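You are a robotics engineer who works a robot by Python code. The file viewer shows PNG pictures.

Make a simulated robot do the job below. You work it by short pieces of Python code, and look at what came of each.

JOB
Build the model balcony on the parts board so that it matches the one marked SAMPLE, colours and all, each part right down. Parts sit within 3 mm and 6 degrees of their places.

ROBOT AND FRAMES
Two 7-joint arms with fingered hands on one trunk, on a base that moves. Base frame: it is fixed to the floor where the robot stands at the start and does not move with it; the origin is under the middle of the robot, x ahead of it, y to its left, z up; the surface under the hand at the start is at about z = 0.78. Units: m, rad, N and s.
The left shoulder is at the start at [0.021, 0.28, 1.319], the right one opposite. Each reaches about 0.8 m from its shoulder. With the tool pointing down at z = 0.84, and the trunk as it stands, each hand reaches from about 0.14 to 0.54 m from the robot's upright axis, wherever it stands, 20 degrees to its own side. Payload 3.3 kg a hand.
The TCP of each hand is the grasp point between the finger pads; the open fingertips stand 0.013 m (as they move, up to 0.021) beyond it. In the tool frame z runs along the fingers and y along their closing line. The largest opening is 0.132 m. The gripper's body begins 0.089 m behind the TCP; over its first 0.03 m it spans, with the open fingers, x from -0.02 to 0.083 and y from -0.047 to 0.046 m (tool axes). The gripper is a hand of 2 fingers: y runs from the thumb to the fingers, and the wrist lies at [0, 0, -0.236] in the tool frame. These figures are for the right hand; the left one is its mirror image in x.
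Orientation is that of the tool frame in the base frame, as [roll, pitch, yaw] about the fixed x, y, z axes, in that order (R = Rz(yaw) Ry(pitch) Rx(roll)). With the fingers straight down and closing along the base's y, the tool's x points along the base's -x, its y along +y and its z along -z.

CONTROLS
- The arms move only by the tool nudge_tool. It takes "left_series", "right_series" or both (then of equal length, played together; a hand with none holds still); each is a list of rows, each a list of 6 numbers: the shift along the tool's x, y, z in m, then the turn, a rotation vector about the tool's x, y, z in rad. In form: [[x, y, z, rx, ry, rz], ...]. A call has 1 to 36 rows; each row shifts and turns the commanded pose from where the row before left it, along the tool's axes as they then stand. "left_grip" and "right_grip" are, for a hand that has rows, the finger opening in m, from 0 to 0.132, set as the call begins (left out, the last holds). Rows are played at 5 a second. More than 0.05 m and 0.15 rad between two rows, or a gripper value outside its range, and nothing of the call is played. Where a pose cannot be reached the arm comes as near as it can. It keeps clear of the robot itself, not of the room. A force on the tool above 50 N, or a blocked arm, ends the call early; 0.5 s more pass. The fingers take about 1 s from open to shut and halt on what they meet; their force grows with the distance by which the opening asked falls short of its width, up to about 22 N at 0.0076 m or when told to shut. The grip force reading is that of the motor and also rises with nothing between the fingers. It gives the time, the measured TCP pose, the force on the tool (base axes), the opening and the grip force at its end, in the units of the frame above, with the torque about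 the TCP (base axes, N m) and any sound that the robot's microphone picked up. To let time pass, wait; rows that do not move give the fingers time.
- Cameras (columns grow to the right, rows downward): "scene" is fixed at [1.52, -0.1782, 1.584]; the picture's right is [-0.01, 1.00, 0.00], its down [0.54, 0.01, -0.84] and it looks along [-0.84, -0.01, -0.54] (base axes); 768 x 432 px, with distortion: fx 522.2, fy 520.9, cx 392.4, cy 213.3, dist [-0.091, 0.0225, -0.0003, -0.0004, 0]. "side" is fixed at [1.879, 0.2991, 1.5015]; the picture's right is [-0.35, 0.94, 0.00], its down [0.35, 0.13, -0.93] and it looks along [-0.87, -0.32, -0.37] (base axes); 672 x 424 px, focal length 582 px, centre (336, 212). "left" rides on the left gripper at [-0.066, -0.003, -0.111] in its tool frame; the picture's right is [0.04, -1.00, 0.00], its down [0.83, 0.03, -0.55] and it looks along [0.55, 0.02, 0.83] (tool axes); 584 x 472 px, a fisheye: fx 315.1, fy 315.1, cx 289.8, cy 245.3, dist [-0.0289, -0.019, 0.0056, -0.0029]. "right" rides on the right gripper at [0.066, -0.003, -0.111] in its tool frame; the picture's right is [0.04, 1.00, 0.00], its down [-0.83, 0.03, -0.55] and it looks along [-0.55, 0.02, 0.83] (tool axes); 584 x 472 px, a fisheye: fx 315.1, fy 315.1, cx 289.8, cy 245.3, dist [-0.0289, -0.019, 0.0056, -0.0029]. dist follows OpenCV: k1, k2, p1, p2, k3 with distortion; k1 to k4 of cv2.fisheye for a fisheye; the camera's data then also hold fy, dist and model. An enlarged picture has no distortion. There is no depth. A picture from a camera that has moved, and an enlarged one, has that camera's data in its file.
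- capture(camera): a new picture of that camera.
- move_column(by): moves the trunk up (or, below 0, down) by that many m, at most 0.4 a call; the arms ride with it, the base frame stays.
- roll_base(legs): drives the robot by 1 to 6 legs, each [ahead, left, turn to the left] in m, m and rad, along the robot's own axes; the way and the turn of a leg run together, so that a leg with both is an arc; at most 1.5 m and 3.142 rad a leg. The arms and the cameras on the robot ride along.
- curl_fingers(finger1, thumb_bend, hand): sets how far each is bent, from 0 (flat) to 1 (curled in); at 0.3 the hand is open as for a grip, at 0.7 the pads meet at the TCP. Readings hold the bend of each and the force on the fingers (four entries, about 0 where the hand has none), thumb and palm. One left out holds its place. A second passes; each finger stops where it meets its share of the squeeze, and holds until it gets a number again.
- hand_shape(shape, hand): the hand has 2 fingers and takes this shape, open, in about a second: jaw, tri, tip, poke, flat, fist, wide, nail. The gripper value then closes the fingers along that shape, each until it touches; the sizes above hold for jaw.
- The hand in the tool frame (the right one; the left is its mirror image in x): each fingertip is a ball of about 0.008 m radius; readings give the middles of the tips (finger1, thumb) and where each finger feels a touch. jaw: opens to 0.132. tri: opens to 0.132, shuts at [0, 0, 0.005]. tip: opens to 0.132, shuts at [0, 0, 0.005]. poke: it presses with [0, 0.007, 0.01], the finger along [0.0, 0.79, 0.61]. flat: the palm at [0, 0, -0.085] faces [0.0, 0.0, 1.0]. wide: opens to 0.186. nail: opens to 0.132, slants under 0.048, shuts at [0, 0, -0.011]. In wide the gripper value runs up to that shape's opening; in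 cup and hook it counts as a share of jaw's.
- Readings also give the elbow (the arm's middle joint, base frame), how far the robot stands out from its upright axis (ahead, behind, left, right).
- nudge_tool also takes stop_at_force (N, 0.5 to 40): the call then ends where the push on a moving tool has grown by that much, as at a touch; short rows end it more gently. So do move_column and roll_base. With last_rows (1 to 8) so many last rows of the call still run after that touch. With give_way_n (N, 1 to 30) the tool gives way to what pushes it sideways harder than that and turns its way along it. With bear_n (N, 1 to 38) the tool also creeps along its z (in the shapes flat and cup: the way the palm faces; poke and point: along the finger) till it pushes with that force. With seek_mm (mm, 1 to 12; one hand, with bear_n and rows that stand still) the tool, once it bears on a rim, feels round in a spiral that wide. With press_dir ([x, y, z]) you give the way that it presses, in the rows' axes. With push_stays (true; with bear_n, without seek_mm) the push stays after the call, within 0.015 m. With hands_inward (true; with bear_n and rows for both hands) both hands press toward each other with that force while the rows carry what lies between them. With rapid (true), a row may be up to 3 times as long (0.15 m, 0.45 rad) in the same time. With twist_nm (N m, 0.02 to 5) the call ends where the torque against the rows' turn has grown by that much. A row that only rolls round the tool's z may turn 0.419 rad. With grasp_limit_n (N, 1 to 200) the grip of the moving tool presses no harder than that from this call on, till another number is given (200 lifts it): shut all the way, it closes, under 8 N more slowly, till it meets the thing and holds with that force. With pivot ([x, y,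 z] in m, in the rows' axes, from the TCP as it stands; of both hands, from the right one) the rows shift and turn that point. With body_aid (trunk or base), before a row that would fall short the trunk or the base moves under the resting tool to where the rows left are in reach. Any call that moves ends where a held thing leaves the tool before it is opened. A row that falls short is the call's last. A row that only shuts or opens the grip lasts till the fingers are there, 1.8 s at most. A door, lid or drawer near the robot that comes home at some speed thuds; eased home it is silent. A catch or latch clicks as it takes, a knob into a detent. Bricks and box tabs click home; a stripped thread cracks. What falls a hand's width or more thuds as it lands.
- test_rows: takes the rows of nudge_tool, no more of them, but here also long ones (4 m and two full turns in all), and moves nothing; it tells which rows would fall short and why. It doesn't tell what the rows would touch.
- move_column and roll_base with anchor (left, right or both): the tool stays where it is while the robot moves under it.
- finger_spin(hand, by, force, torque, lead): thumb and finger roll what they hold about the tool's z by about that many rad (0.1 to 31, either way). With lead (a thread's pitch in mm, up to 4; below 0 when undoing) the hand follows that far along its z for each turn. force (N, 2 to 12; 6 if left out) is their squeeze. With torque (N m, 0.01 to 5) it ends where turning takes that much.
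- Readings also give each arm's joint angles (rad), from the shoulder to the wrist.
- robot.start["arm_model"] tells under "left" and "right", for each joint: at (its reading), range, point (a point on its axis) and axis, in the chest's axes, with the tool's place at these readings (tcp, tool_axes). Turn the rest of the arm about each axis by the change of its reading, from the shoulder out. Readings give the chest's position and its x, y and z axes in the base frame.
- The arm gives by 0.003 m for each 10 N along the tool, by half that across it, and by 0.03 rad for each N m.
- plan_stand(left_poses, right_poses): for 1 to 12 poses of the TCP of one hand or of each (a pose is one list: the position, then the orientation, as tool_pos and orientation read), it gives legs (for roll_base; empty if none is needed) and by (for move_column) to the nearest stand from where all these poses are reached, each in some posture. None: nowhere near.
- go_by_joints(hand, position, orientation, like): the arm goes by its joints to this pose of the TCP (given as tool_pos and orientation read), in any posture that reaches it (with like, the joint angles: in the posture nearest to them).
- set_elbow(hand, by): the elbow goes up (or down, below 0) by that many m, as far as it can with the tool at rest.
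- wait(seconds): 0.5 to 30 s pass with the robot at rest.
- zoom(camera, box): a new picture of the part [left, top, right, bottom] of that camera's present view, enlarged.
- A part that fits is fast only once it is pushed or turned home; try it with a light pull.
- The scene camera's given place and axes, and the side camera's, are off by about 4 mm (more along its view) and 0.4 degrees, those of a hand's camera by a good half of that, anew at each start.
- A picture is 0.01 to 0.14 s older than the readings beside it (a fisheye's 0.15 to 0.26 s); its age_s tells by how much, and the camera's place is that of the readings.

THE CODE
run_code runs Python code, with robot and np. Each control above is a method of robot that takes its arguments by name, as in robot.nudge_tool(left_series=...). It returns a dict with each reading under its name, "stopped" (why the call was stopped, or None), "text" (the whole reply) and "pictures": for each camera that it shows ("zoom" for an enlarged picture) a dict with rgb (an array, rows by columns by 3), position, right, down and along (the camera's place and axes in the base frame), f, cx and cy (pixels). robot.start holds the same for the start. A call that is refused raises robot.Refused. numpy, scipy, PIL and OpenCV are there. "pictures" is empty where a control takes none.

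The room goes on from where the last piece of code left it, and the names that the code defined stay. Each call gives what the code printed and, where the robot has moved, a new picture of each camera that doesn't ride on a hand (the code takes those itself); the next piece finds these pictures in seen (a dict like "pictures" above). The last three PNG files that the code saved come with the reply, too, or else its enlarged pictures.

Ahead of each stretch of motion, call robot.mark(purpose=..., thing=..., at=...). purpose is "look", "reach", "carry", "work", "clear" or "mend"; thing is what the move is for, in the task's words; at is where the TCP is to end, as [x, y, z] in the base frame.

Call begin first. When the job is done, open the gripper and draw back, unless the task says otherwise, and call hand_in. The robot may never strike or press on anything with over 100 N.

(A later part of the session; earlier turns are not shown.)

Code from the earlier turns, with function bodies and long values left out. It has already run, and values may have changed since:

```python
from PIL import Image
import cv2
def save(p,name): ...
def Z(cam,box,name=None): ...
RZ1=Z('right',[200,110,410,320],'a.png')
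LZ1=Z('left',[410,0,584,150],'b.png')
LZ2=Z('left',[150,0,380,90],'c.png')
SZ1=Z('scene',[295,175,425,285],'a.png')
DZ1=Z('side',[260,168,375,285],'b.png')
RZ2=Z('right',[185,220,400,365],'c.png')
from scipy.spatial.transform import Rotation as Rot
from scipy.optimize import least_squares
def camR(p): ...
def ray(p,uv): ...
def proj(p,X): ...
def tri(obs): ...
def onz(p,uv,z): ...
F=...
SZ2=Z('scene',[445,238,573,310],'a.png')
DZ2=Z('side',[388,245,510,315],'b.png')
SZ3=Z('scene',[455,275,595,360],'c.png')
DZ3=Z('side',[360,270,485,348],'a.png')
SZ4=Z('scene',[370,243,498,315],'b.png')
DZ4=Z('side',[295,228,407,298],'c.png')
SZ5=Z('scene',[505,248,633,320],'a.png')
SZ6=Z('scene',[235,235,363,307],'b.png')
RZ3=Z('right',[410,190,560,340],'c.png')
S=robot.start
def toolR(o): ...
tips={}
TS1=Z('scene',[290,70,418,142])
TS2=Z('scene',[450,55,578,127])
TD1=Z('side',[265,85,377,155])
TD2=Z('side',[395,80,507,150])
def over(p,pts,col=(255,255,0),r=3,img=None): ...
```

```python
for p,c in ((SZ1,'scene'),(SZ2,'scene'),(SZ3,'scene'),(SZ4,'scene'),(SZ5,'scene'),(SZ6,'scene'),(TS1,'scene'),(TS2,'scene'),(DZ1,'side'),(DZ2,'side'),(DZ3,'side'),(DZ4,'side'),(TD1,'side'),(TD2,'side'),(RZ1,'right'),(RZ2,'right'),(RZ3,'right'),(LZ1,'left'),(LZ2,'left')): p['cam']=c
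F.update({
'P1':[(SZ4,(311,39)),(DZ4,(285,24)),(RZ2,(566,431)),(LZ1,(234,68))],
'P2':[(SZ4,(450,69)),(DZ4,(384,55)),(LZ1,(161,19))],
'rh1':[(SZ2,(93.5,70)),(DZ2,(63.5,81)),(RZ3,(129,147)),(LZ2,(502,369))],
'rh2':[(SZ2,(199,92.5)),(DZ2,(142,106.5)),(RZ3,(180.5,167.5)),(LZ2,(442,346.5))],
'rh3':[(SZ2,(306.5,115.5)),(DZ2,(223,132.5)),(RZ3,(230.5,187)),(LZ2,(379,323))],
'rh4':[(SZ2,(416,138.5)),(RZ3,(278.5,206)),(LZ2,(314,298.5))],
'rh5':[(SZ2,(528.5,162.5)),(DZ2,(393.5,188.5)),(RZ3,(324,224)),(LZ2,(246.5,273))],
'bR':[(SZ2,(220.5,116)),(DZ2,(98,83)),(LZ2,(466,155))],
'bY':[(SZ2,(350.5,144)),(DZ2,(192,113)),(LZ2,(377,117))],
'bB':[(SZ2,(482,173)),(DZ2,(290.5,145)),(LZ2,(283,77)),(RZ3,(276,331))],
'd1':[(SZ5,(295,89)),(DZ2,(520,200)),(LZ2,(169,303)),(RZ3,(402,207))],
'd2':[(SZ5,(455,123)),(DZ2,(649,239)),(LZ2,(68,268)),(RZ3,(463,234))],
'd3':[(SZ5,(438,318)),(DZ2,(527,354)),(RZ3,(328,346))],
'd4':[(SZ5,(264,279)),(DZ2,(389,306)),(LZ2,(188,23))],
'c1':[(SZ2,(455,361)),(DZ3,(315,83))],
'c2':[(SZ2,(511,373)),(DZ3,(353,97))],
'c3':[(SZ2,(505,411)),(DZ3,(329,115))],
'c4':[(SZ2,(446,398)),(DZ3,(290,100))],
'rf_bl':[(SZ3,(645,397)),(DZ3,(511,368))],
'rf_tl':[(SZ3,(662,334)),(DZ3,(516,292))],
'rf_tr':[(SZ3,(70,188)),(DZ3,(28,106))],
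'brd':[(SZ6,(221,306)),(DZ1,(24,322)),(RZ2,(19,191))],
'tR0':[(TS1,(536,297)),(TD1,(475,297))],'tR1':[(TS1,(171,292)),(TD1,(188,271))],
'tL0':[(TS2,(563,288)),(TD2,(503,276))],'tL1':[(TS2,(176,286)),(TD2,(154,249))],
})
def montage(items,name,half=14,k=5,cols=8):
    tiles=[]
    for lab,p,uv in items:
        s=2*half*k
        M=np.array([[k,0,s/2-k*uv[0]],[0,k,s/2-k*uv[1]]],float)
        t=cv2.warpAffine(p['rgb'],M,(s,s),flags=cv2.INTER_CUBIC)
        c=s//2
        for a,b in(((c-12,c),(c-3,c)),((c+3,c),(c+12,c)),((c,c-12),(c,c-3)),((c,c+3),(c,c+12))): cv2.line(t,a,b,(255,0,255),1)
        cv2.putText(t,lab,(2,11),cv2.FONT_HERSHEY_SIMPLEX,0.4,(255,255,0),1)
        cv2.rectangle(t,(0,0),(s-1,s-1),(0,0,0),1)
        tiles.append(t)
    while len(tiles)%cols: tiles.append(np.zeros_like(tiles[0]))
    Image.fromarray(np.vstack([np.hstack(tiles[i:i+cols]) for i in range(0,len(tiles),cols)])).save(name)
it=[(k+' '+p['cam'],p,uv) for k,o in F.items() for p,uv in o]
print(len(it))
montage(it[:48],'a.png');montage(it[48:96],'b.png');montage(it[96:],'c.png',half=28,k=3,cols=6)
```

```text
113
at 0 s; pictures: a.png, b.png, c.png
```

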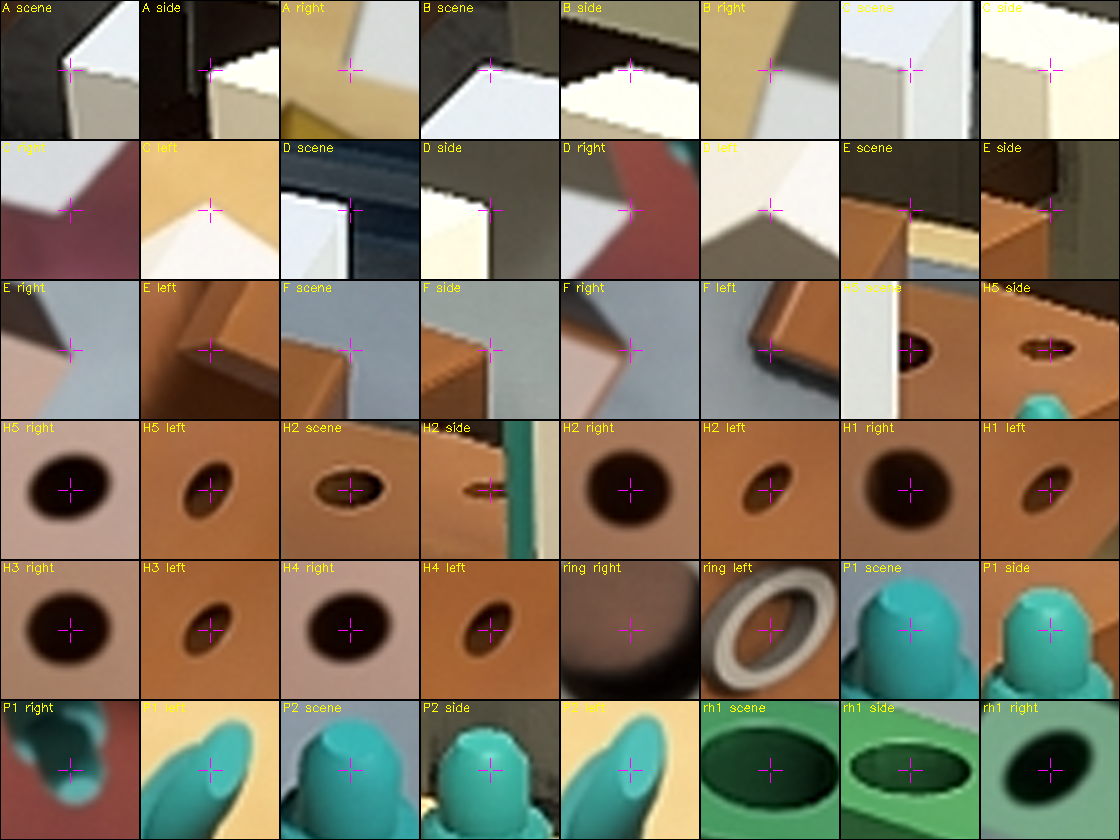

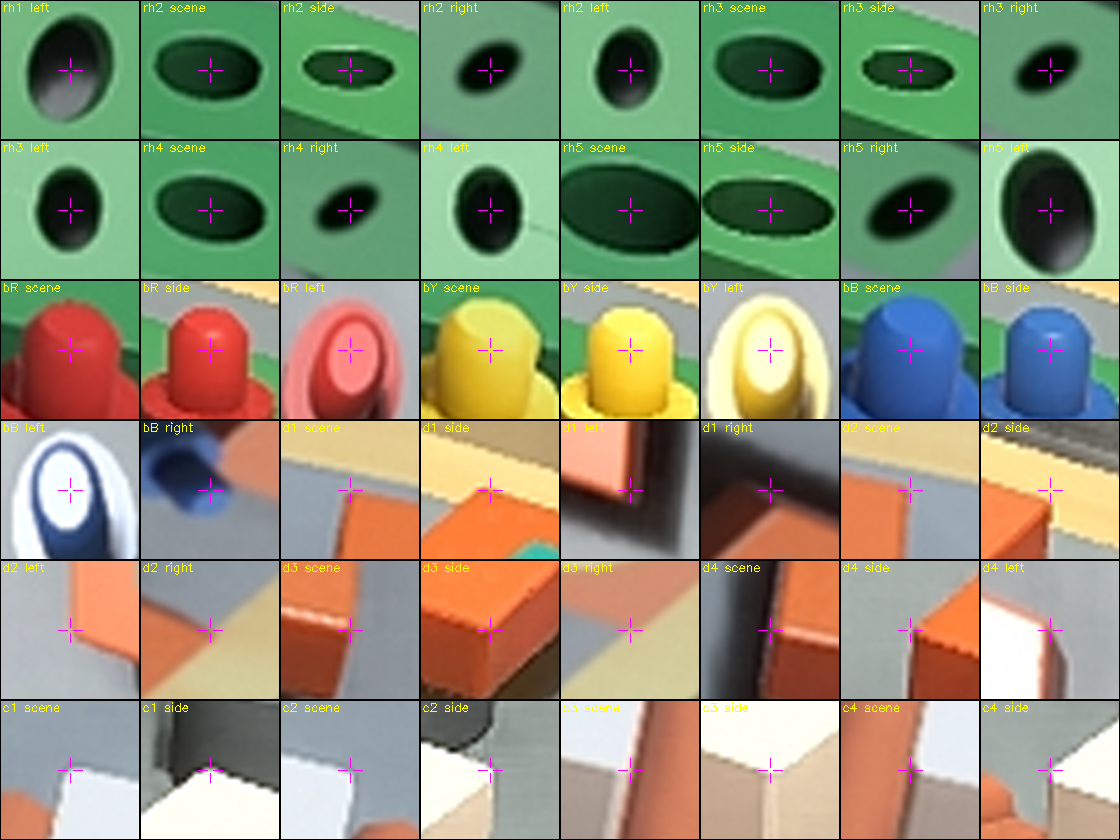

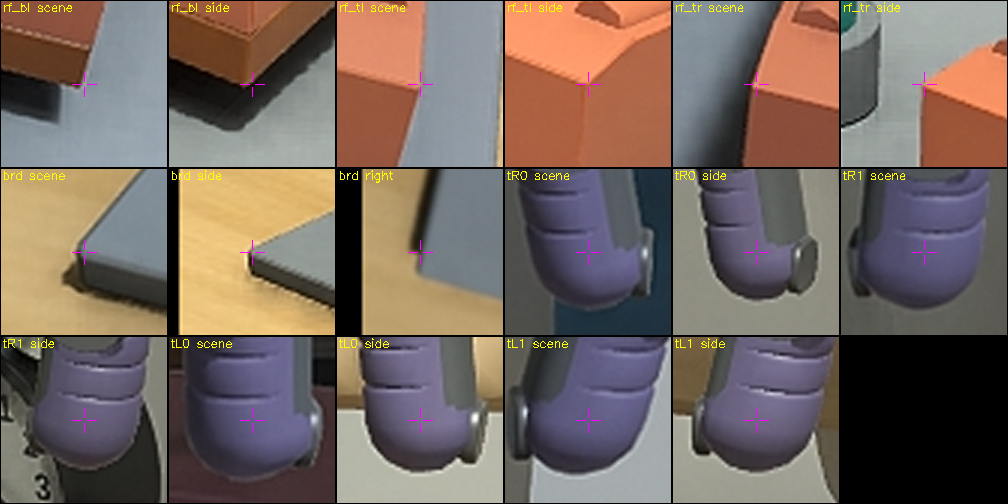

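```python
F['E'][3]=(LZ1,(121,428));F['F'][3]=(LZ1,(53,479));F['d1'][3]=(RZ3,(403,210));F['brd'][2]=(RZ2,(19,197))
F['A'][0]=(SZ1,(160,41.5));F['C'][0]=(SZ1,(523,113))
F['P1']=[(SZ4,(310.5,33.5)),(DZ4,(284.5,18)),(RZ2,(567,435)),(LZ1,(237,65))]
F['P2']=[(SZ4,(449.5,63.5)),(DZ4,(383.5,49)),(LZ1,(163.5,16))]
F['bR']=[(SZ2,(220.5,110.5)),(DZ2,(97.7,76.5)),(LZ2,(466.5,156))]
F['bY']=[(SZ2,(350.5,138)),(DZ2,(191.7,106.5)),(LZ2,(376.5,118))]
F['bB']=[(SZ2,(482,167)),(DZ2,(290,138.5)),(LZ2,(282,77)),(RZ3,(277,333))]
known={'tR0':tips['right'][0],'tR1':tips['right'][1],'tL0':tips['left'][0],'tL1':tips['left'][1]}
CAMS=['scene','side','left','right']
CAL={c:np.zeros(6) for c in CAMS}   # offset in camera axes, rotation in camera axes
def pose(p,cal=None):
    cal=CAL if cal is None else cal
    R=p.get('_R')
    if R is None: R=p['_R']=camR(p)
    c=cal[p['cam']]
    return np.array(p['position'])+R@c[:3], R@Rot.from_rotvec(c[3:]).as_matrix()
def ray(p,uv):
    o,R=pose(p); d=R@np.array([(uv[0]-p['cx'])/p['f'],(uv[1]-p['cy'])/p['f'],1.0]); return o,d/np.linalg.norm(d)
def proj(p,X,cal=None):
    o,R=pose(p,cal); q=(np.asarray(X)-o)@R
    return np.stack([q[...,0]/q[...,2]*p['f']+p['cx'],q[...,1]/q[...,2]*p['f']+p['cy']],-1)
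def bundle(F,known,levels=(),verbose=True):
    global CAL
    keys=list(F)
    X0=np.array([known[k] if k in known else tri(F[k])[0] for k in keys])
    def res(x):
        cal={c:x[6*i:6*i+6] for i,c in enumerate(CAMS)}
        X=x[24:].reshape(-1,3); r=[]
        for c in CAMS:
            s=1 if c in('scene','side') else 0.55
            r+=list(cal[c][:3]/(np.array([.004,.004,.006])*s)); r+=list(cal[c][3:]/(np.radians(.4)*s))
        pc={}
        for k,Xk in zip(keys,X):
            for p,uv in F[k]:
                if id(p) not in pc: pc[id(p)]=pose(p,cal)
                o,R=pc[id(p)];q=(Xk-o)@R
                e=np.array([q[0]/q[2]*p['f']+p['cx'],q[1]/q[2]*p['f']+p['cy']])-np.array(uv)
                r+=list(e/(1.5 if k in known else p.get('sig',0.8)))
            if k in known: r+=list((Xk-known[k])/0.0007)
        for g in levels:
            zs=np.array([X[keys.index(k),2] for k in g]); r+=list((zs-zs.mean())/0.0002)
        return np.array(r)
    x0=np.concatenate([np.concatenate([CAL[c] for c in CAMS]),X0.ravel()])
    s=least_squares(res,x0,loss='soft_l1',f_scale=2,x_scale=0.001)
    CAL={c:s.x[6*i:6*i+6] for i,c in enumerate(CAMS)}
    P=dict(zip(keys,s.x[24:].reshape(-1,3)))
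    if verbose:
        for c in CAMS: print(c,CAL[c][:3]*1000,np.degrees(CAL[c][3:]))
        for k in keys: print(k,P[k],[round(float(np.linalg.norm(proj(p,P[k])-uv)),1) for p,uv in F[k]])
    return P
LV=[['A','B','C','D'],['H1','H2','H3','H4','H5','E'],['rh1','rh2','rh3','rh4','rh5'],['bR','bY','bB'],['P1','P2'],['d1','d2','d3','d4'],['c1','c2','c3','c4']]
P=bundle(F,known,LV)
```

```text
scene [ 0.1335 -0.6036 -3.5044] [-0.5208 -0.2652 -0.4132]
side [ 1.8678  1.3759 -4.8585] [-0.03    0.1763  0.1032]
left [ 0.1477 -1.1377  0.9471] [ 0.0002 -0.1898 -0.1134]
right [ 1.1889 -2.8841  1.4714] [-0.0443 -0.0176  0.0185]
A [ 0.5151 -0.3989  1.0029] [0.4, 0.7, 0.4]
B [ 0.4968 -0.3929  1.0028] [1.0, 0.4, 0.8]
C [ 0.585  -0.1911  1.0028] [1.1, 0.5, 2.4, 0.9]
D [ 0.5667 -0.1845  1.0027] [0.8, 0.6, 0.9, 0.3]
E [ 0.4984 -0.162   0.8768] [0.3, 0.6, 1.0, 6.3]
F [ 0.4576 -0.1326  0.8029] [0.9, 0.3, 0.4, 2.1]
H5 [ 0.5063 -0.1845  0.8769] [1.7, 0.2, 0.8, 0.6]
H2 [ 0.4631 -0.3132  0.8768] [0.2, 0.2, 0.3, 0.2]
H1 [ 0.4487 -0.3558  0.8768] [0.2, 0.3]
H3 [ 0.4774 -0.2704  0.8768] [0.1, 0.2]
H4 [ 0.4919 -0.2277  0.8768] [0.2, 0.3]
ring [ 0.4107 -0.3377  0.8097] [0.2, 0.3]
P1 [ 0.6523 -0.1339  0.9348] [0.5, 0.6, 0.8, 1.3]
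P2 [ 0.6681 -0.0865  0.9349] [0.7, 0.9, 0.2]
rh1 [ 0.4815 -0.0288  0.8054] [0.1, 0.5, 0.7, 0.5]
rh2 [0.4958 0.0139 0.8054] [0.2, 0.4, 0.7, 0.8]
rh3 [0.5102 0.0567 0.8055] [0.4, 0.1, 0.8, 0.6]
rh4 [0.5245 0.0993 0.8055] [0.2, 1.1, 0.4]
rh5 [0.539  0.1421 0.8054] [0.1, 0.5, 0.4, 0.7]
bR [0.5734 0.0087 0.8558] [0.3, 0.2, 0.4]
bY [0.5892 0.0562 0.8558] [0.3, 0.6, 0.3]
bB [0.6051 0.1035 0.8558] [0.8, 0.2, 0.2, 1.2]
d1 [0.5261 0.1974 0.8031] [0.6, 1.7, 1.7, 0.1]
d2 [0.5464 0.2575 0.8032] [0.7, 2.6, 0.7, 1.4]
d3 [0.6642 0.2179 0.8031] [0.4, 0.4, 1.3]
d4 [0.6437 0.1573 0.803 ] [0.3, 0.3, 0.5]
c1 [0.7137 0.0732 0.8557] [0.4, 0.4]
c2 [0.7197 0.0912 0.8557] [0.6, 0.7]
c3 [0.7388 0.0853 0.8558] [0.7, 0.7]
c4 [0.7324 0.0667 0.8557] [0.6, 0.7]
rf_bl [0.8083 0.1765 0.7963] [0.1, 0.1]
rf_tl [0.8082 0.1761 0.8314] [0.7, 0.7]
rf_tr [ 0.734  -0.0475  0.8321] [0.4, 0.5]
brd [ 0.6089 -0.4776  0.7859] [0.3, 0.6, 0.4]
tR0 [ 0.358  -0.2339  1.0986] [1.0, 0.7]
tR1 [ 0.3577 -0.3818  1.0987] [1.2, 0.7]
tL0 [0.4036 0.142  1.1636] [0.7, 1.6]
tL1 [ 0.4036 -0.0065  1.1627] [1.2, 1.4]
at 0 s; pictures: none, as the robot has not moved
```

```python
d=P['H5']-P['H1']+P['rh5']-P['rh1']+P['C']-P['A']; TH=-np.arctan2(d[0],d[1]); print(np.degrees(TH))
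O=np.array([P['H3'][0],P['H3'][1],0]); RM=Rot.from_euler('z',TH).as_matrix()
def toM(X): return (np.asarray(X)-O)@RM
def frM(m): return np.asarray(m)@RM.T+O
for k in P: print(k,np.round(toM(P[k])*1000,1))
def T(*o):
    X,e=tri(o); return np.round(toM(X)*1000,1),e
def ON(p,uv,z): return np.round(toM(onz(p,uv,z))*1000,1)
# door guides
zt=1.0028
for n,p,pts in (('RZ2',RZ2,[(232,357),(245,360),(243,368),(231,365),(220,380),(233,383),(231,391),(218,388),(368,393),(383,396),(382,404),(369,402),(353,416),(367,418),(366,425),(354,423)]),):
    for uv in pts: print(uv,ON(p,uv,zt))
for uv in [(511,239),(516,243),(506,260),(499,256),(475,280),(481,284),(471,298),(466,294),(577,288),(568,302),(575,308),(542,324),(534,337),(541,341),(550,328)]: print('L',uv,ON(LZ1,uv,zt))
```

```text
-18.599422199411805
A [  76.7 -109.8 1002.9]
B [  57.5 -110.  1002.8]
C [  76.7  109.4 1002.8]
D [  57.2  109.8 1002.7]
E [-14.7 109.4 876.8]
F [-62.7 124.3 802.9]
H5 [ -0.   90.6 876.9]
H2 [  0.  -45.2 876.8]
H1 [  0.  -90.1 876.8]
H3 [  0.    0.  876.8]
H4 [  0.1  45.1 876.8]
ring [-41.8 -85.1 809.7]
P1 [122.2 185.2 934.8]
P2 [122.1 235.2 934.9]
rh1 [-73.2 230.3 805.4]
rh2 [-73.2 275.3 805.4]
rh3 [-73.3 320.4 805.5]
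rh4 [-73.3 365.4 805.5]
rh5 [-73.2 410.6 805.4]
bR [  2.  295.1 855.8]
bY [  1.8 345.2 855.8]
bB [  1.8 395.1 855.8]
d1 [-103.   458.9  803.1]
d2 [-103.   522.4  803.2]
d3 [ 21.3 522.4 803.1]
d4 [ 21.2 458.3 803. ]
c1 [114.4 401.  855.7]
c2 [114.3 420.  855.7]
c3 [134.3 420.5 855.8]
c4 [134.2 400.8 855.7]
rf_bl [171.  529.1 796.3]
rf_tl [171.1 528.6 831.4]
rf_tr [172.1 293.1 832.1]
brd [ 190.7 -154.4  785.9]
tR0 [-124.9   -3.5 1098.6]
tR1 [ -78.  -143.8 1098.7]
tL0 [-201.5  367.3 1163.6]
tL1 [-154.1  226.6 1162.7]
(232, 357) [  57.5  -32.9 1002.8]
(245, 360) [  57.2  -27.5 1002.8]
(243, 368) [  61.9  -26.8 1002.8]
(231, 365) [  61.9  -31.8 1002.8]
(220, 380) [  71.8  -33.1 1002.8]
(233, 383) [  71.6  -27.6 1002.8]
(231, 391) [  76.5  -26.8 1002.8]
(218, 388) [  76.6  -32.3 1002.8]
(368, 393) [  57.7   25.7 1002.8]
(383, 396) [  57.2   32.2 1002.8]
(382, 404) [  61.9   33.9 1002.8]
(369, 402) [  62.6   28.3 1002.8]
(353, 416) [  73.1   25.8 1002.8]
(367, 418) [  72.2   31.8 1002.8]
(366, 425) [  76.5   33.2 1002.8]
(354, 423) [  77.1   28.  1002.8]
L (511, 239) [  77.1   31.4 1002.8]
L (516, 243) [  77.    27.2 1002.8]
L (506, 260) [  71.7   24.8 1002.8]
L (499, 256) [  71.5   30.2 1002.8]
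L (475, 280) [  62.2   32.2 1002.8]
L (481, 284) [  62.1   27.2 1002.8]
L (471, 298) [  57.    26.2 1002.8]
L (466, 294) [  57.3   30.7 1002.8]
L (577, 288) [  76.   -25.9 1002.8]
L (568, 302) [  71.3  -28.3 1002.8]
L (575, 308) [  70.9  -35.3 1002.8]
L (542, 324) [  61.6  -25.7 1002.8]
L (534, 337) [  56.9  -28.3 1002.8]
L (541, 341) [  57.   -34.4 1002.8]
L (550, 328) [  61.9  -32.3 1002.8]
at 0 s; pictures: none, as the robot has not moved
```

```python
def Z(cam,box,name=None):
    p=robot.zoom(camera=cam,box=box)['pictures']['zoom'];p['cam']=cam
    if name: save(p,name)
    return p
QS1=Z('scene',[40,182,180,282],'a.png')
QD1=Z('side',[62,156,174,227],'b.png')
QD2=Z('side',[85,205,197,276],'c.png')
QS2=Z('scene',[85,245,215,320])
```

```text
at 0 s; pictures: a.png, b.png, c.png
```

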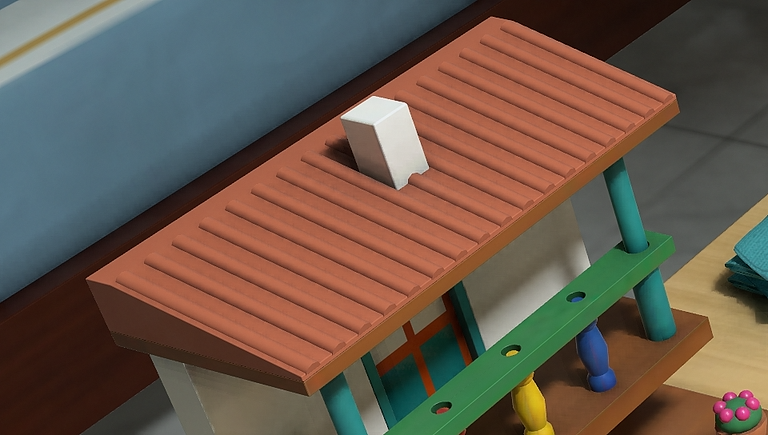

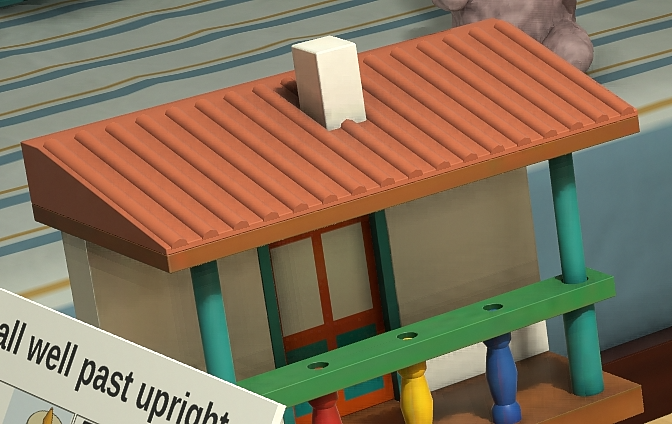

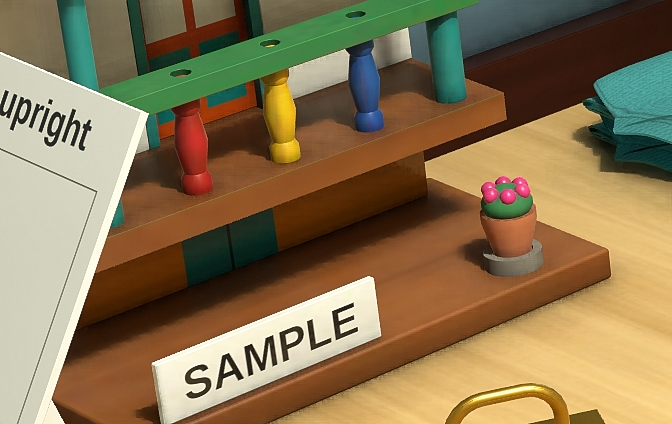

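```python
BS=Z('scene',[380,110,560,260],'a.png')
BD=Z('side',[380,140,560,424],'b.png')
BL=Z('left',[200,60,440,330],'c.png')
save(QS2,'qs2.png')
save(BS,'a.png');save(BD,'b.png');save(BL,'c.png')
```

```text
at 0 s; pictures: a.png, b.png, c.png
```

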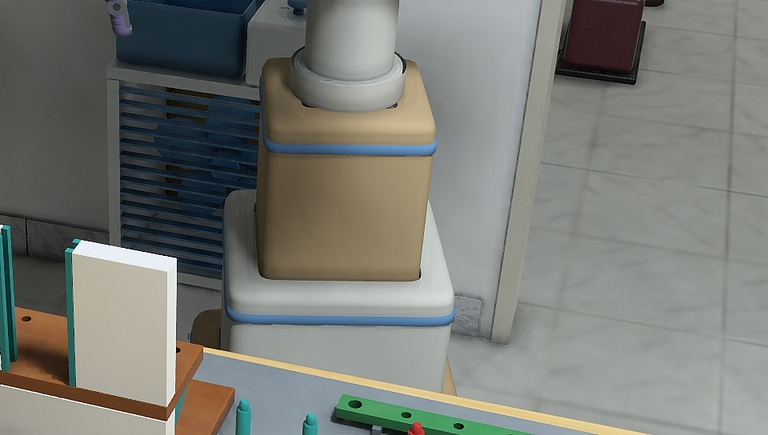

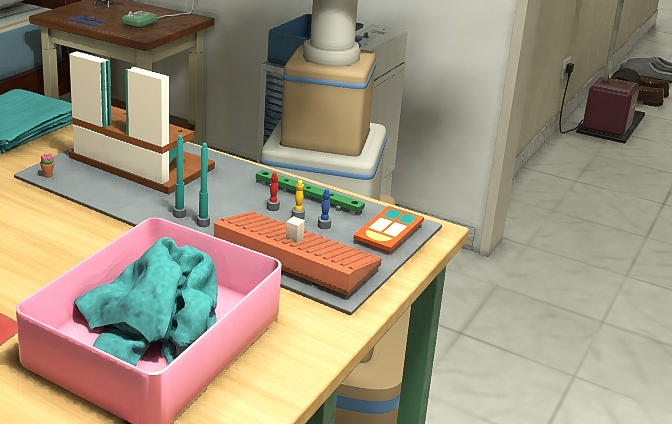

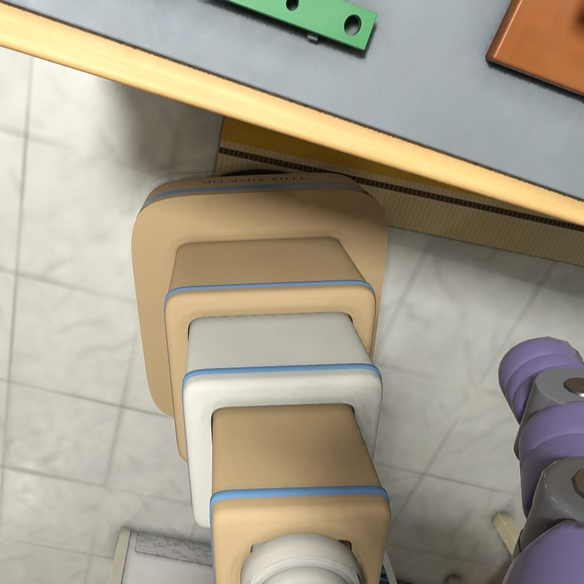

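```python
UD=Z('side',[400,300,560,424],'a.png')
save(QS2,'b.png')
UR=Z('right',[100,0,500,130],'c.png')
Q={'h1':[(QS1,(441,408)),(QD1,(318,365.5))],'h2':[(QS1,(511,351)),(QD1,(408,336))],'h3':[(QS1,(576,297)),(QD1,(493,307))],
'rfFL_b':[(QS1,(308,396)),(QD1,(169,272))],'rfFR_b':[(QS1,(680,114)),(QD1,(639,131))],'rfBL_b':[(QS1,(115,345)),(QD1,(35,221))],'rfBL_t':[(QS1,(86,279)),(QD1,(21,143))],'rfFL_t':[(QS1,(304,379)),(QD1,(166,254))],
'chFL':[(QS1,(374,124)),(QD1,(316,52))],'chFR':[(QS1,(405,102)),(QD1,(355,42))],'chBL':[(QS1,(341,117)),(QD1,(291,43))],
'deckFR':[(QS1,(709,317)),(QD1,(641,386))],'railFR':[(QS1,(672,236)),(QD1,(614,277))],'railFRb':[(QS1,(676,255)),(QD1,(616,296))]}
QP={k:tri(o) for k,o in Q.items()}
bb=QP['rfFL_b'][0]-QP['rfFR_b'][0];bb[2]=0;bb/=np.linalg.norm(bb);aa=np.cross(bb,[0,0,1])
for k,(X,e) in QP.items():
    d=X-QP['h2'][0];print(k,np.round([d@aa*1000,d@bb*1000,X[2]*1000],1),e)
print(QP['h2'][0],aa)
print('col',tri([(BS,(437,148)),(BD,(360,87)),(BL,(212,495))]),tri([(BS,(453,320)),(BD,(370,174)),(BL,(186,375))]))
print('table edge',ON(BL,(0,47),0.78),ON(BL,(583,229),0.78),ON(SZ5,(592,121),0.78))
```

```text
h1 [ -0.6  45.4 924.7] [0.2, 0.2]
h2 [  0.    0.  924.3] [0.3, 0.3]
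h3 [  0.4 -44.9 924.7] [0.1, 0.1]
rfFL_b [-25.1 118.3 995.9] [0.1, 0.1]
rfFR_b [ -25.1 -115.7  996.4] [0.3, 0.3]
rfBL_b [ 83.2 118.2 994.1] [0.3, 0.3]
rfBL_t [  82.2  118.3 1029.9] [0.1, 0.1]
rfFL_t [ -24.7  117.4 1003.8] [0.5, 0.5]
chFL [  23.6   10.5 1055.7] [0.0, 0.0]
chFR [  26.1  -10.1 1054.9] [0.1, 0.1]
chBL [  40.1   12.3 1057.1] [0.1, 0.1]
deckFR [ -13.  -109.9  867.9] [0.2, 0.2]
railFR [  -8.8 -104.7  923.9] [0.1, 0.1]
railFRb [ -12.8 -101.1  915.9] [0.7, 0.7]
[ 0.7088 -0.7196  0.9243] [-0.3126 -0.9499  0.    ]
col (array([0.0968, 0.0846, 0.8571]), [3.4, 5.9, 2.9]) (array([0.1287, 0.1208, 0.6648]), [3.8, 2.7, 1.2])
table edge [-157.9  474.9  780. ] [-149.7  -31.4  780. ] [-155.7  580.1  780. ]
at 0 s; pictures: a.png, b.png, c.png
```

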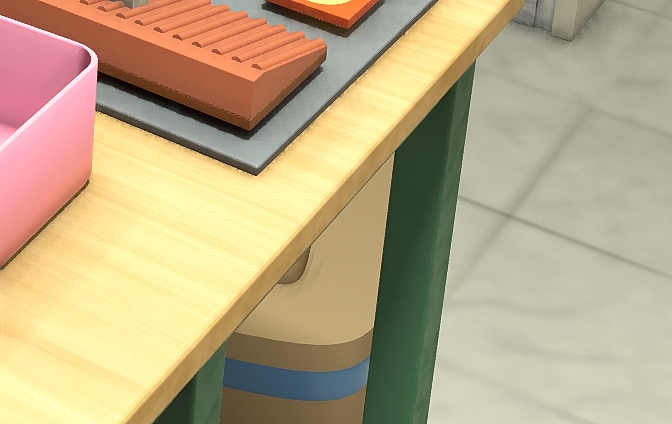

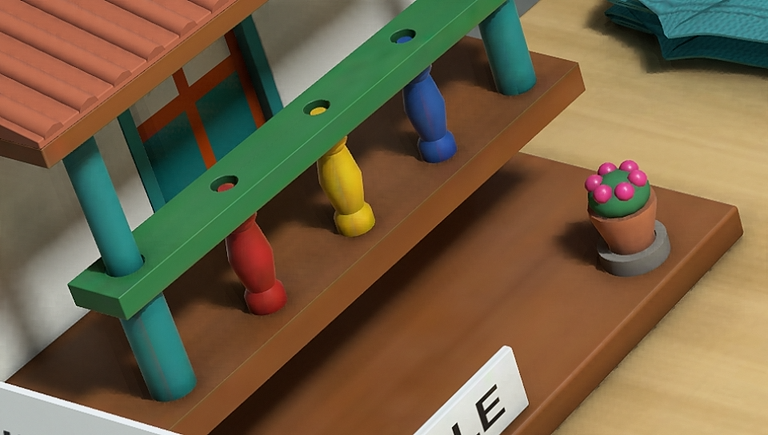

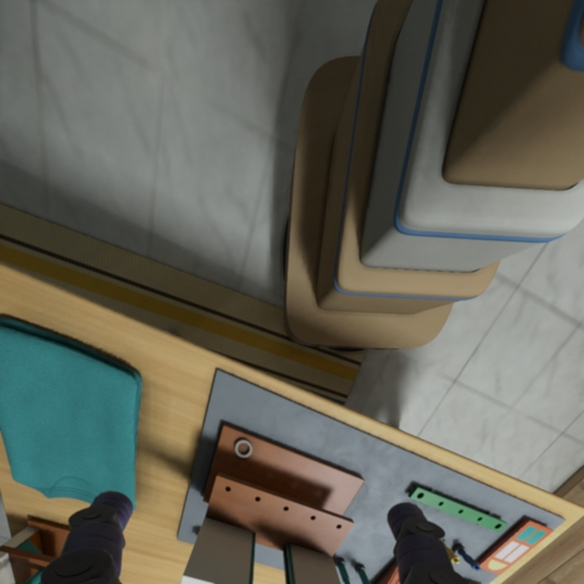

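```python
for z in (0.15,0.2,0.25,0.3):
    print(z,onz(BL,(260,181),z),onz(BL,(133,230),z),onz(BL,(387,230),z),'|',onz(UR,(370,349),z),onz(UR,(287,300),z),onz(UR,(300,110),z))
for uv in ((225,350),(221,420),(365,420),(428,420),(395,155),(475,65)):
    o,d=ray(UD,uv); om=toM(o);dm=d@RM
    print(uv,[np.round((om+dm*(b-om[1])/dm[1])*1000) for b in (0.56,0.51,0.40)])
print('stripe',[ (x,np.round(ray(UD,(300,385))[0]+ray(UD,(300,385))[1]*(x-ray(UD,(300,385))[0][0])/ray(UD,(300,385))[1][0],3)) for x in (0.22,0.25,0.28)])
PZ=Z('side',[225,228,300,275],'a.png')
PS=Z('scene',[262,255,337,297],'b.png')
PQ=Z('scene',[153,265,228,307],'c.png')
```

```text
0.15 [ 0.2601 -0.0058  0.15  ] [0.1781 0.2495 0.15  ] [ 0.1577 -0.2612  0.15  ] | [0.2534 0.046  0.15  ] [ 0.1391 -0.2467  0.15  ] [-0.2047 -0.2456  0.15  ]
0.2 [ 0.2693 -0.0027  0.2   ] [0.191  0.2413 0.2   ] [ 0.1715 -0.2468  0.2   ] | [0.2551 0.0293 0.2   ] [ 0.1462 -0.2496  0.2   ] [-0.1814 -0.2485  0.2   ]
0.25 [0.2786 0.0005 0.25  ] [0.2039 0.2332 0.25  ] [ 0.1853 -0.2323  0.25  ] | [0.2568 0.0126 0.25  ] [ 0.1532 -0.2526  0.25  ] [-0.1582 -0.2515  0.25  ]
0.3 [0.2879 0.0036 0.3   ] [0.2168 0.225  0.3   ] [ 0.1991 -0.2179  0.3   ] | [ 0.2585 -0.0041  0.3   ] [ 0.1603 -0.2555  0.3   ] [-0.1349 -0.2545  0.3   ]
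(225, 350) [array([245., 560., 691.]), array([140., 510., 597.]), array([-90., 400., 391.])]
(221, 420) [array([242., 560., 636.]), array([137., 510., 536.]), array([-94., 400., 315.])]
(365, 420) [array([  3., 560., 471.]), array([-130.,  510.,  351.]), array([-423.,  400.,   88.])]
(428, 420) [array([-134.,  560.,  377.]), array([-282.,  510.,  246.]), array([-609.,  400.,  -41.])]
(395, 155) [array([  6., 560., 703.]), array([-126.,  510.,  610.]), array([-418.,  400.,  406.])]
(475, 65) [array([-131.,  560.,  708.]), array([-280.,  510.,  616.]), array([-606.,  400.,  413.])]
stripe [(0.22, array([0.22 , 0.178, 0.125])), (0.25, array([0.25, 0.18, 0.15])), (0.28, array([0.28 , 0.183, 0.175]))]
at 0 s; pictures: a.png, b.png, c.png
```

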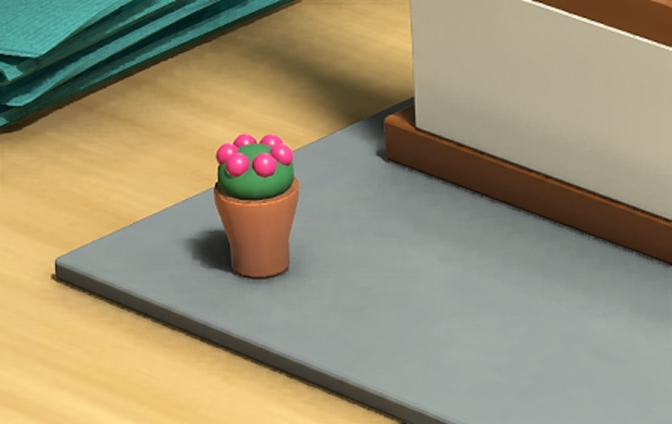

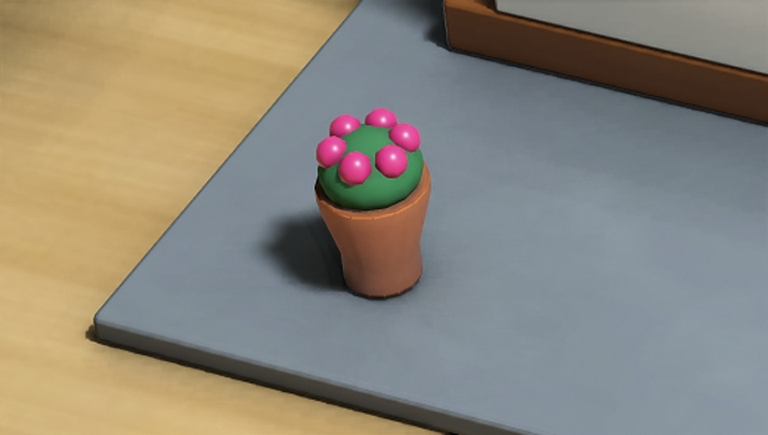

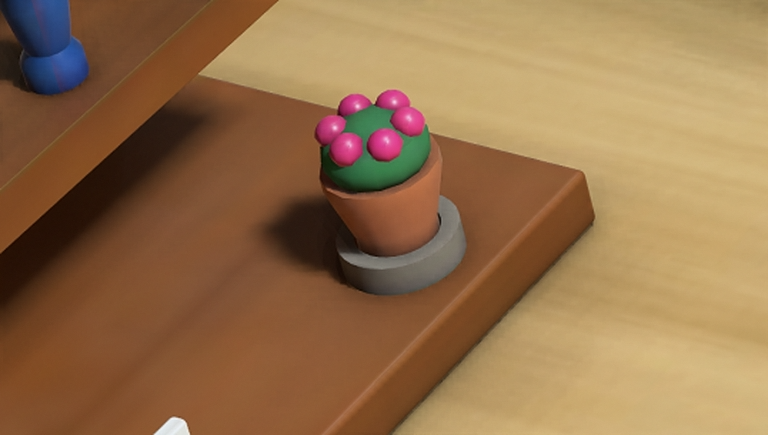

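```python
bl=[((354,167),(236,163)),((391,161),(264.5,165)),((405,136),(282,154)),((331,151),(227,154)),((345,128),(245,145)),((381,122),(271,145))]
B=np.array([T((PS,a),(PZ,b))[0] for a,b in bl]);print(B,B.mean(0))
c=B.mean(0);print(np.degrees(np.arctan2(B[:,1]-c[1],B[:,0]-c[0]))%60)
# sample blooms
zq=0.794+ (c[2]/1000-0.786)
Bq=np.array([onz(PQ,uv,zq) for uv in [(345,149),(385,144),(408,121),(393,103),(355,108),(330,130)]]);cq=Bq.mean(0)
print(np.degrees(np.arctan2((Bq-cq)@bb,(Bq-cq)@aa))%60,(cq-QP['h2'][0])@aa,(cq-QP['h2'][0])@bb)
def axis_z(p,uv,ab):
    # height at which the ray passes the vertical axis at model ab (mm), and miss distance
    o,d=ray(p,uv);om=toM(o);dm=d@RM;t=((np.array(ab)/1000-om[:2])@dm[:2])/(dm[:2]@dm[:2]);q=om+t*dm
    return round(q[2]*1000,1),round(float(np.cross(dm[:2]/np.linalg.norm(dm[:2]),q[:2]-np.array(ab)/1000))*1000,2)
print('pot',[axis_z(PZ,uv,c[:2]) for uv in [(231,266),(289,265),(215,188),(299,186),(230,238),(290,238),(218,174),(294,174)]])
print('bal',[axis_z(DZ2,uv,(1.8,395.1)) for uv in [(281.5,143),(299,143),(275,158),(305,158),(275,171),(304,171),(279,181),(298,181),(271.5,201),(302,201),(276,230),(293,230),(270,238),(298,238),(270,247),(298,247),(258,248),(308,248),(257.5,274),(307,274)]])
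print('post',[axis_z(DZ4,uv,(122.1,235.2)) for uv in [(375,53),(392,53),(370,66),(397,66),(362,246),(398,246),(361,345),(397,345),(352.5,346),(405,346),(352.5,375),(405,375)]])
```

```text
[[ 165.1  -98.   826.8]
 [ 159.   -92.   825.6]
 [ 150.5  -93.   826. ]
 [ 161.2 -106.1  826.1]
 [ 152.3 -107.6  825.6]
 [ 147.9 -100.7  825.9]] [156.     -99.5667 826.    ]
[9.7684 8.3729 9.9483 8.5169 5.2701 7.965 ]
[30.3907 31.1635 31.2406 30.7411 30.1583 29.7451] -0.04115854035252734 -0.08532015078341527
pot [(np.float64(788.6), 9.16), (np.float64(787.6), -8.63), (np.float64(815.5), 12.59), (np.float64(814.3), -13.03), (np.float64(798.2), 8.95), (np.float64(796.8), -9.4), (np.float64(820.2), 11.42), (np.float64(818.5), -11.7)]
bal [(np.float64(853.3), 3.58), (np.float64(854.0), -4.0), (np.float64(845.6), 5.93), (np.float64(847.0), -7.09), (np.float64(839.2), 5.53), (np.float64(840.5), -7.08), (np.float64(834.4), 3.47), (np.float64(835.3), -4.8), (np.float64(824.1), 6.11), (np.float64(825.5), -7.2), (np.float64(809.8), 3.23), (np.float64(810.6), -4.22), (np.float64(805.5), 5.61), (np.float64(806.9), -6.67), (np.float64(801.0), 5.32), (np.float64(802.3), -6.97), (np.float64(800.0), 10.58), (np.float64(802.3), -11.38), (np.float64(786.8), 9.99), (np.float64(789.2), -11.82)]
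post [(np.float64(933.3), 3.09), (np.float64(933.5), -3.69), (np.float64(927.6), 5.01), (np.float64(927.8), -5.77), (np.float64(847.1), 7.27), (np.float64(847.4), -7.41), (np.float64(801.3), 7.14), (np.float64(801.7), -7.71), (np.float64(800.8), 10.65), (np.float64(801.3), -11.01), (np.float64(787.2), 10.5), (np.float64(787.7), -11.23)]
at 0 s; pictures: none, as the robot has not moved
```

```python
AM=robot.start['arm_model']
def fk(h,q):
    m=AM[h];R=np.eye(3);t=np.zeros(3);pts=[]
    for i in range(7):
        ax=np.array(m['axis'][i]);ax=ax/np.linalg.norm(ax);p=np.array(m['point'][i])
        pts.append(R@p+t)
        Ri=Rot.from_rotvec(ax*(q[i]-m['at'][i])).as_matrix()
        t=t+R@(p-Ri@p);R=R@Ri
    A=np.array(m['tool_axes']).T;U,_,Vt=np.linalg.svd(A)
    return R@np.array(m['tcp'])+t,R@(U@Vt),pts
def ik(h,p,R,q0):
    lo,hi=np.array(AM[h]['range']).T;mid=(lo+hi)/2
    def res(q):
        pp,RR,_=fk(h,q)
        return np.concatenate([(pp-p)*100,Rot.from_matrix(RR@R.T).as_rotvec()*20,0.05*((q-mid)/(hi-lo)*2)**3,0.01*(q-q0)])
    s=least_squares(res,np.clip(q0,lo+1e-3,hi-1e-3),bounds=(lo,hi),max_nfev=60)
    pp,RR,pts=fk(h,s.x)
    return s.x,np.linalg.norm(pp-p),np.minimum(s.x-lo,hi-s.x).min(),pts
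def Rm(z,x):
    z=np.array(z,float);z/=np.linalg.norm(z);x=np.array(x,float);x-=z*(x@z);x/=np.linalg.norm(x)
    return RM@np.array([x,np.cross(z,x),z]).T
def Rt(h,tilt,head=0.0):
    # tool leaning by tilt (deg) towards model heading head (deg), camera on the near/under side
    t=np.radians(tilt);a=np.radians(head);f=np.array([np.cos(a),np.sin(a),0])
    z=f*np.sin(t)+np.array([0,0,-np.cos(t)]);c=-f*np.cos(t)+np.array([0,0,-np.sin(t)])
    return Rm(z,c if h=='right' else -c)
def M(a,b,z): return frM(np.array([a,b,z])/1000)
def chk(h,stand,poses):
    a,b,hd,zs=stand;C=M(a,b,zs);Rc=RM@Rot.from_euler('z',hd,degrees=True).as_matrix();C=C+Rc@[0.005,0,0]
    q=np.array(AM[h]['at'])
    for n,p,R in poses:
        best=None
        for dq in (0,np.pi,-np.pi):
            q0=q.copy();q0[6]+=dq
            if abs(q0[6])>3: continue
            o=ik(h,Rc.T@(p-C),Rc.T@R,q0)
            if best is None or o[1]<best[1]-1e-3: best=o
        q,e,mg,pts=best
        print(f'{n:10s} err {e*1000:.1f} margin {mg:.2f}',np.round(q,2),'elbow',np.round(toM(Rc@pts[3]+C)*1000))
LP=[('doorpick',M(10,490,804),Rt('left',0,180)),('doorhi',M(67,0,1130),Rt('left',-90,180)),('doorlo',M(67,0,1018),Rt('left',-90,180)),
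('blue',M(2,395,840),Rt('left',20)),('H2',M(0,-45,915),Rt('left',20)),('red',M(2,295,840),Rt('left',20)),('H4',M(0,45,915),Rt('left',20)),
('post1',M(122,185,900),Rt('left',20)),('H1',M(0,-90,975),Rt('left',20)),('H5',M(0,90,975),Rt('left',20)),
('rail',M(-73,320,803),Rt('left',-20,90)),('railhi',M(0,0,1030),Rt('left',-20,90)),('raillo',M(0,0,930),Rt('left',-20,90)),
('roof',M(124,410,845),Rt('left',15)),('roofhi',M(35,0,1080),Rt('left',15))]
chk('left',(-390,-30,0,1190),LP)
RP=[('pot',M(156,-100,815),Rt('right',0,90)),('pot',M(156,-100,815),Rt('right',8,45)),('ring',M(-42,-85,835),Rt('right',8,7)),('ring',M(-42,-85,835),Rt('right',8,67))]
chk('right',(-430,110,18.6,1190),RP)
print(toM([0,0,0]))
def p6(p,R): return list(p)+list(Rot.from_matrix(R).as_euler('xyz'))
print(robot.plan_stand(left_poses=[p6(p,R) for n,p,R in LP[:12]],right_poses=[p6(p,R) for n,p,R in RP])['text'])
```

```text
doorpick   err 0.0 margin 0.16 [ 1.68  0.93 -2.24  1.17 -1.06  0.27 -2.84] elbow [-176.  471. 1195.]
doorhi     err 1.5 margin 0.00 [ 1.59  0.09 -1.81  2.11 -0.   -2.01 -2.91] elbow [ -77.  250. 1190.]
doorlo     err 0.0 margin 0.00 [ 1.49 -0.04 -2.11  1.93 -0.12 -2.01 -2.49] elbow [ -82.  217. 1153.]
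blue       err 0.0 margin 0.39 [ 1.46  1.25 -1.71  1.95 -1.08 -0.34  0.63] elbow [-253.  520. 1174.]
H2         err 0.0 margin 0.10 [ 1.94 -0.3  -1.95  1.54 -1.19  0.03  1.84] elbow [-114.  141. 1278.]
red        err 0.0 margin 0.35 [ 1.63  0.94 -1.94  2.09 -1.11 -0.44  1.08] elbow [-176.  471. 1192.]
H4         err 0.0 margin 0.34 [ 1.99 -0.02 -2.02  1.89 -1.12 -0.07  1.88] elbow [-100.  221. 1298.]
post1      err 0.0 margin 0.37 [ 1.81  0.39 -2.01  1.53 -1.09 -0.08  1.14] elbow [ -96.  339. 1246.]
H1         err 1.1 margin 0.00 [ 1.91 -0.4  -1.67  1.24 -1.47  0.03  1.64] elbow [-127.  113. 1275.]
H5         err 0.0 margin 0.36 [ 2.18  0.15 -2.01  2.04 -1.11  0.06  1.84] elbow [-124.  271. 1349.]
rail       err 0.0 margin 0.41 [ 1.36  1.2  -1.72  1.84 -1.05  0.12  2.19] elbow [-242.  513. 1159.]
railhi     err 0.0 margin 0.00 [ 1.87  0.21 -1.51  1.53 -1.35  0.37  3.  ] elbow [ -93.  285. 1280.]
raillo     err 0.0 margin 0.00 [ 2.06  0.11 -2.25  1.69 -0.52  0.39 -3.  ] elbow [-104.  261. 1313.]
roof       err 0.0 margin 0.40 [ 1.6   0.8  -1.88  1.15 -1.07  0.04  0.38] elbow [-148.  443. 1188.]
roofhi     err 0.0 margin 0.23 [ 2.37 -0.17 -2.02  1.39 -1.13  0.62  1.57] elbow [-164.  179. 1385.]
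pot        err 0.0 margin 0.32 [ 1.59  0.47 -2.14  0.85 -1.14  0.38 -0.79] elbow [ -30. -167. 1183.]
pot        err 0.0 margin 0.36 [ 1.55  0.69 -1.91  1.12 -1.1   0.14  0.01] elbow [ -41. -228. 1178.]
ring       err 0.0 margin 0.24 [ 1.76  0.85 -2.11  2.28 -1.18 -0.29  1.57] elbow [ -59. -272. 1217.]
ring       err 0.0 margin 0.30 [ 1.67  1.02 -1.97  2.21 -1.15 -0.19  0.3 ] elbow [ -81. -313. 1198.]
[-0.5387  0.104   0.    ]
solution.py:74: UserWarning: Gimbal lock detected. Setting third angle to zero since it is not possible to uniquely determine all angles.
legs: [[0.15, -0.3, 0.0]]
by: -0.2
at 0 s; pictures: scene, side
```

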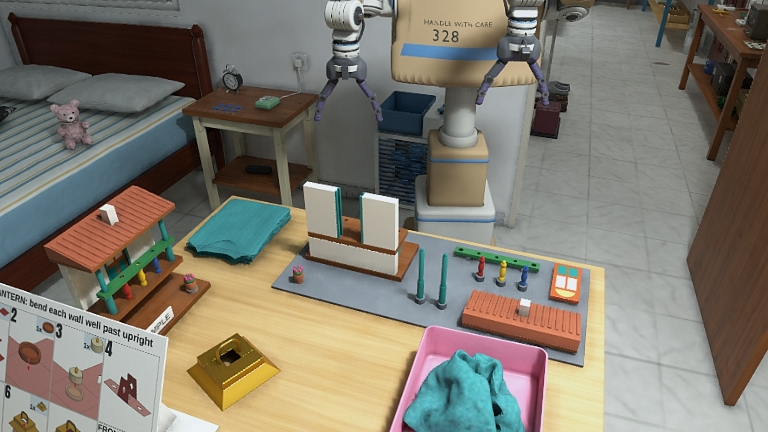

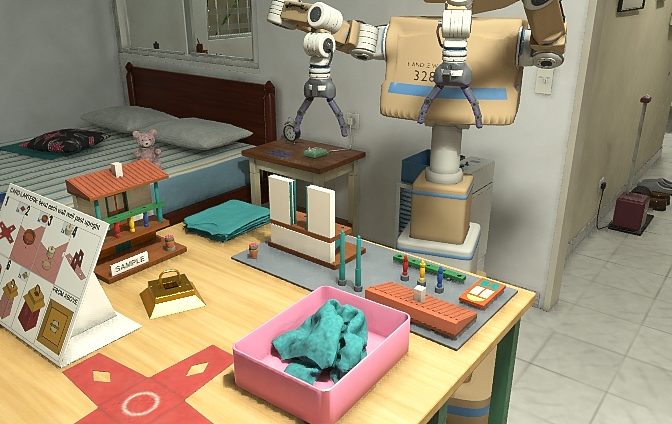

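```python
def fkax(h,q):
    m=AM[h];R=np.eye(3);t=np.zeros(3);out=[]
    for i in range(7):
        ax=np.array(m['axis'][i]);ax=ax/np.linalg.norm(ax);p=np.array(m['point'][i])
        out.append((R@p+t,R@ax))
        Ri=Rot.from_rotvec(ax*(q[i]-m['at'][i])).as_matrix()
        t=t+R@(p-Ri@p);R=R@Ri
    return out
for h in('left','right'):
    for p,a in fkax(h,np.zeros(7)): print(h,p,a)
    print(fk(h,np.zeros(7))[:2])
```

```text
left [0.0151 0.216  0.0006] [ 0.     -1.      0.0014]
left [0.0152 0.2821 0.0004] [1.     0.     0.0037]
left [ 0.0155  0.282  -0.0869] [-0.0038  0.0013  1.    ]
left [ 0.0446  0.2817 -0.2906] [ 0.0001 -1.      0.0013]
left [ 0.0171  0.2815 -0.4887] [1.     0.0001 0.0038]
left [ 0.0173  0.2814 -0.5595] [ 0.0001 -1.      0.0014]
left [ 0.0175  0.2814 -0.6145] [-0.0039  0.0014  1.    ]
(array([ 0.0183,  0.2811, -0.7958]), array([[-0.0001,  1.    ,  0.0039],
       [ 1.    ,  0.0002, -0.0014],
       [-0.0014,  0.0039, -1.    ]]))
right [ 0.0151 -0.2123  0.0012] [ 0.     -1.      0.0014]
right [ 0.0151 -0.2784  0.0013] [-1.      0.     -0.0038]
right [ 0.0155 -0.2785 -0.086 ] [ 0.0039 -0.0013 -1.    ]
right [ 0.0446 -0.2788 -0.2898] [-0.     -1.      0.0013]
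right [ 0.0171 -0.2791 -0.4879] [-1.      0.     -0.0039]
right [ 0.0173 -0.2792 -0.5587] [-0.0001 -1.      0.0012]
right [ 0.0175 -0.2792 -0.6137] [ 0.0039 -0.0013 -1.    ]
(array([ 0.0183, -0.2794, -0.7951]), array([[ 0.0001,  1.    ,  0.0039],
       [ 1.    , -0.0001, -0.0013],
       [-0.0013,  0.0039, -1.    ]]))
at 0 s; pictures: none, as the robot has not moved
```

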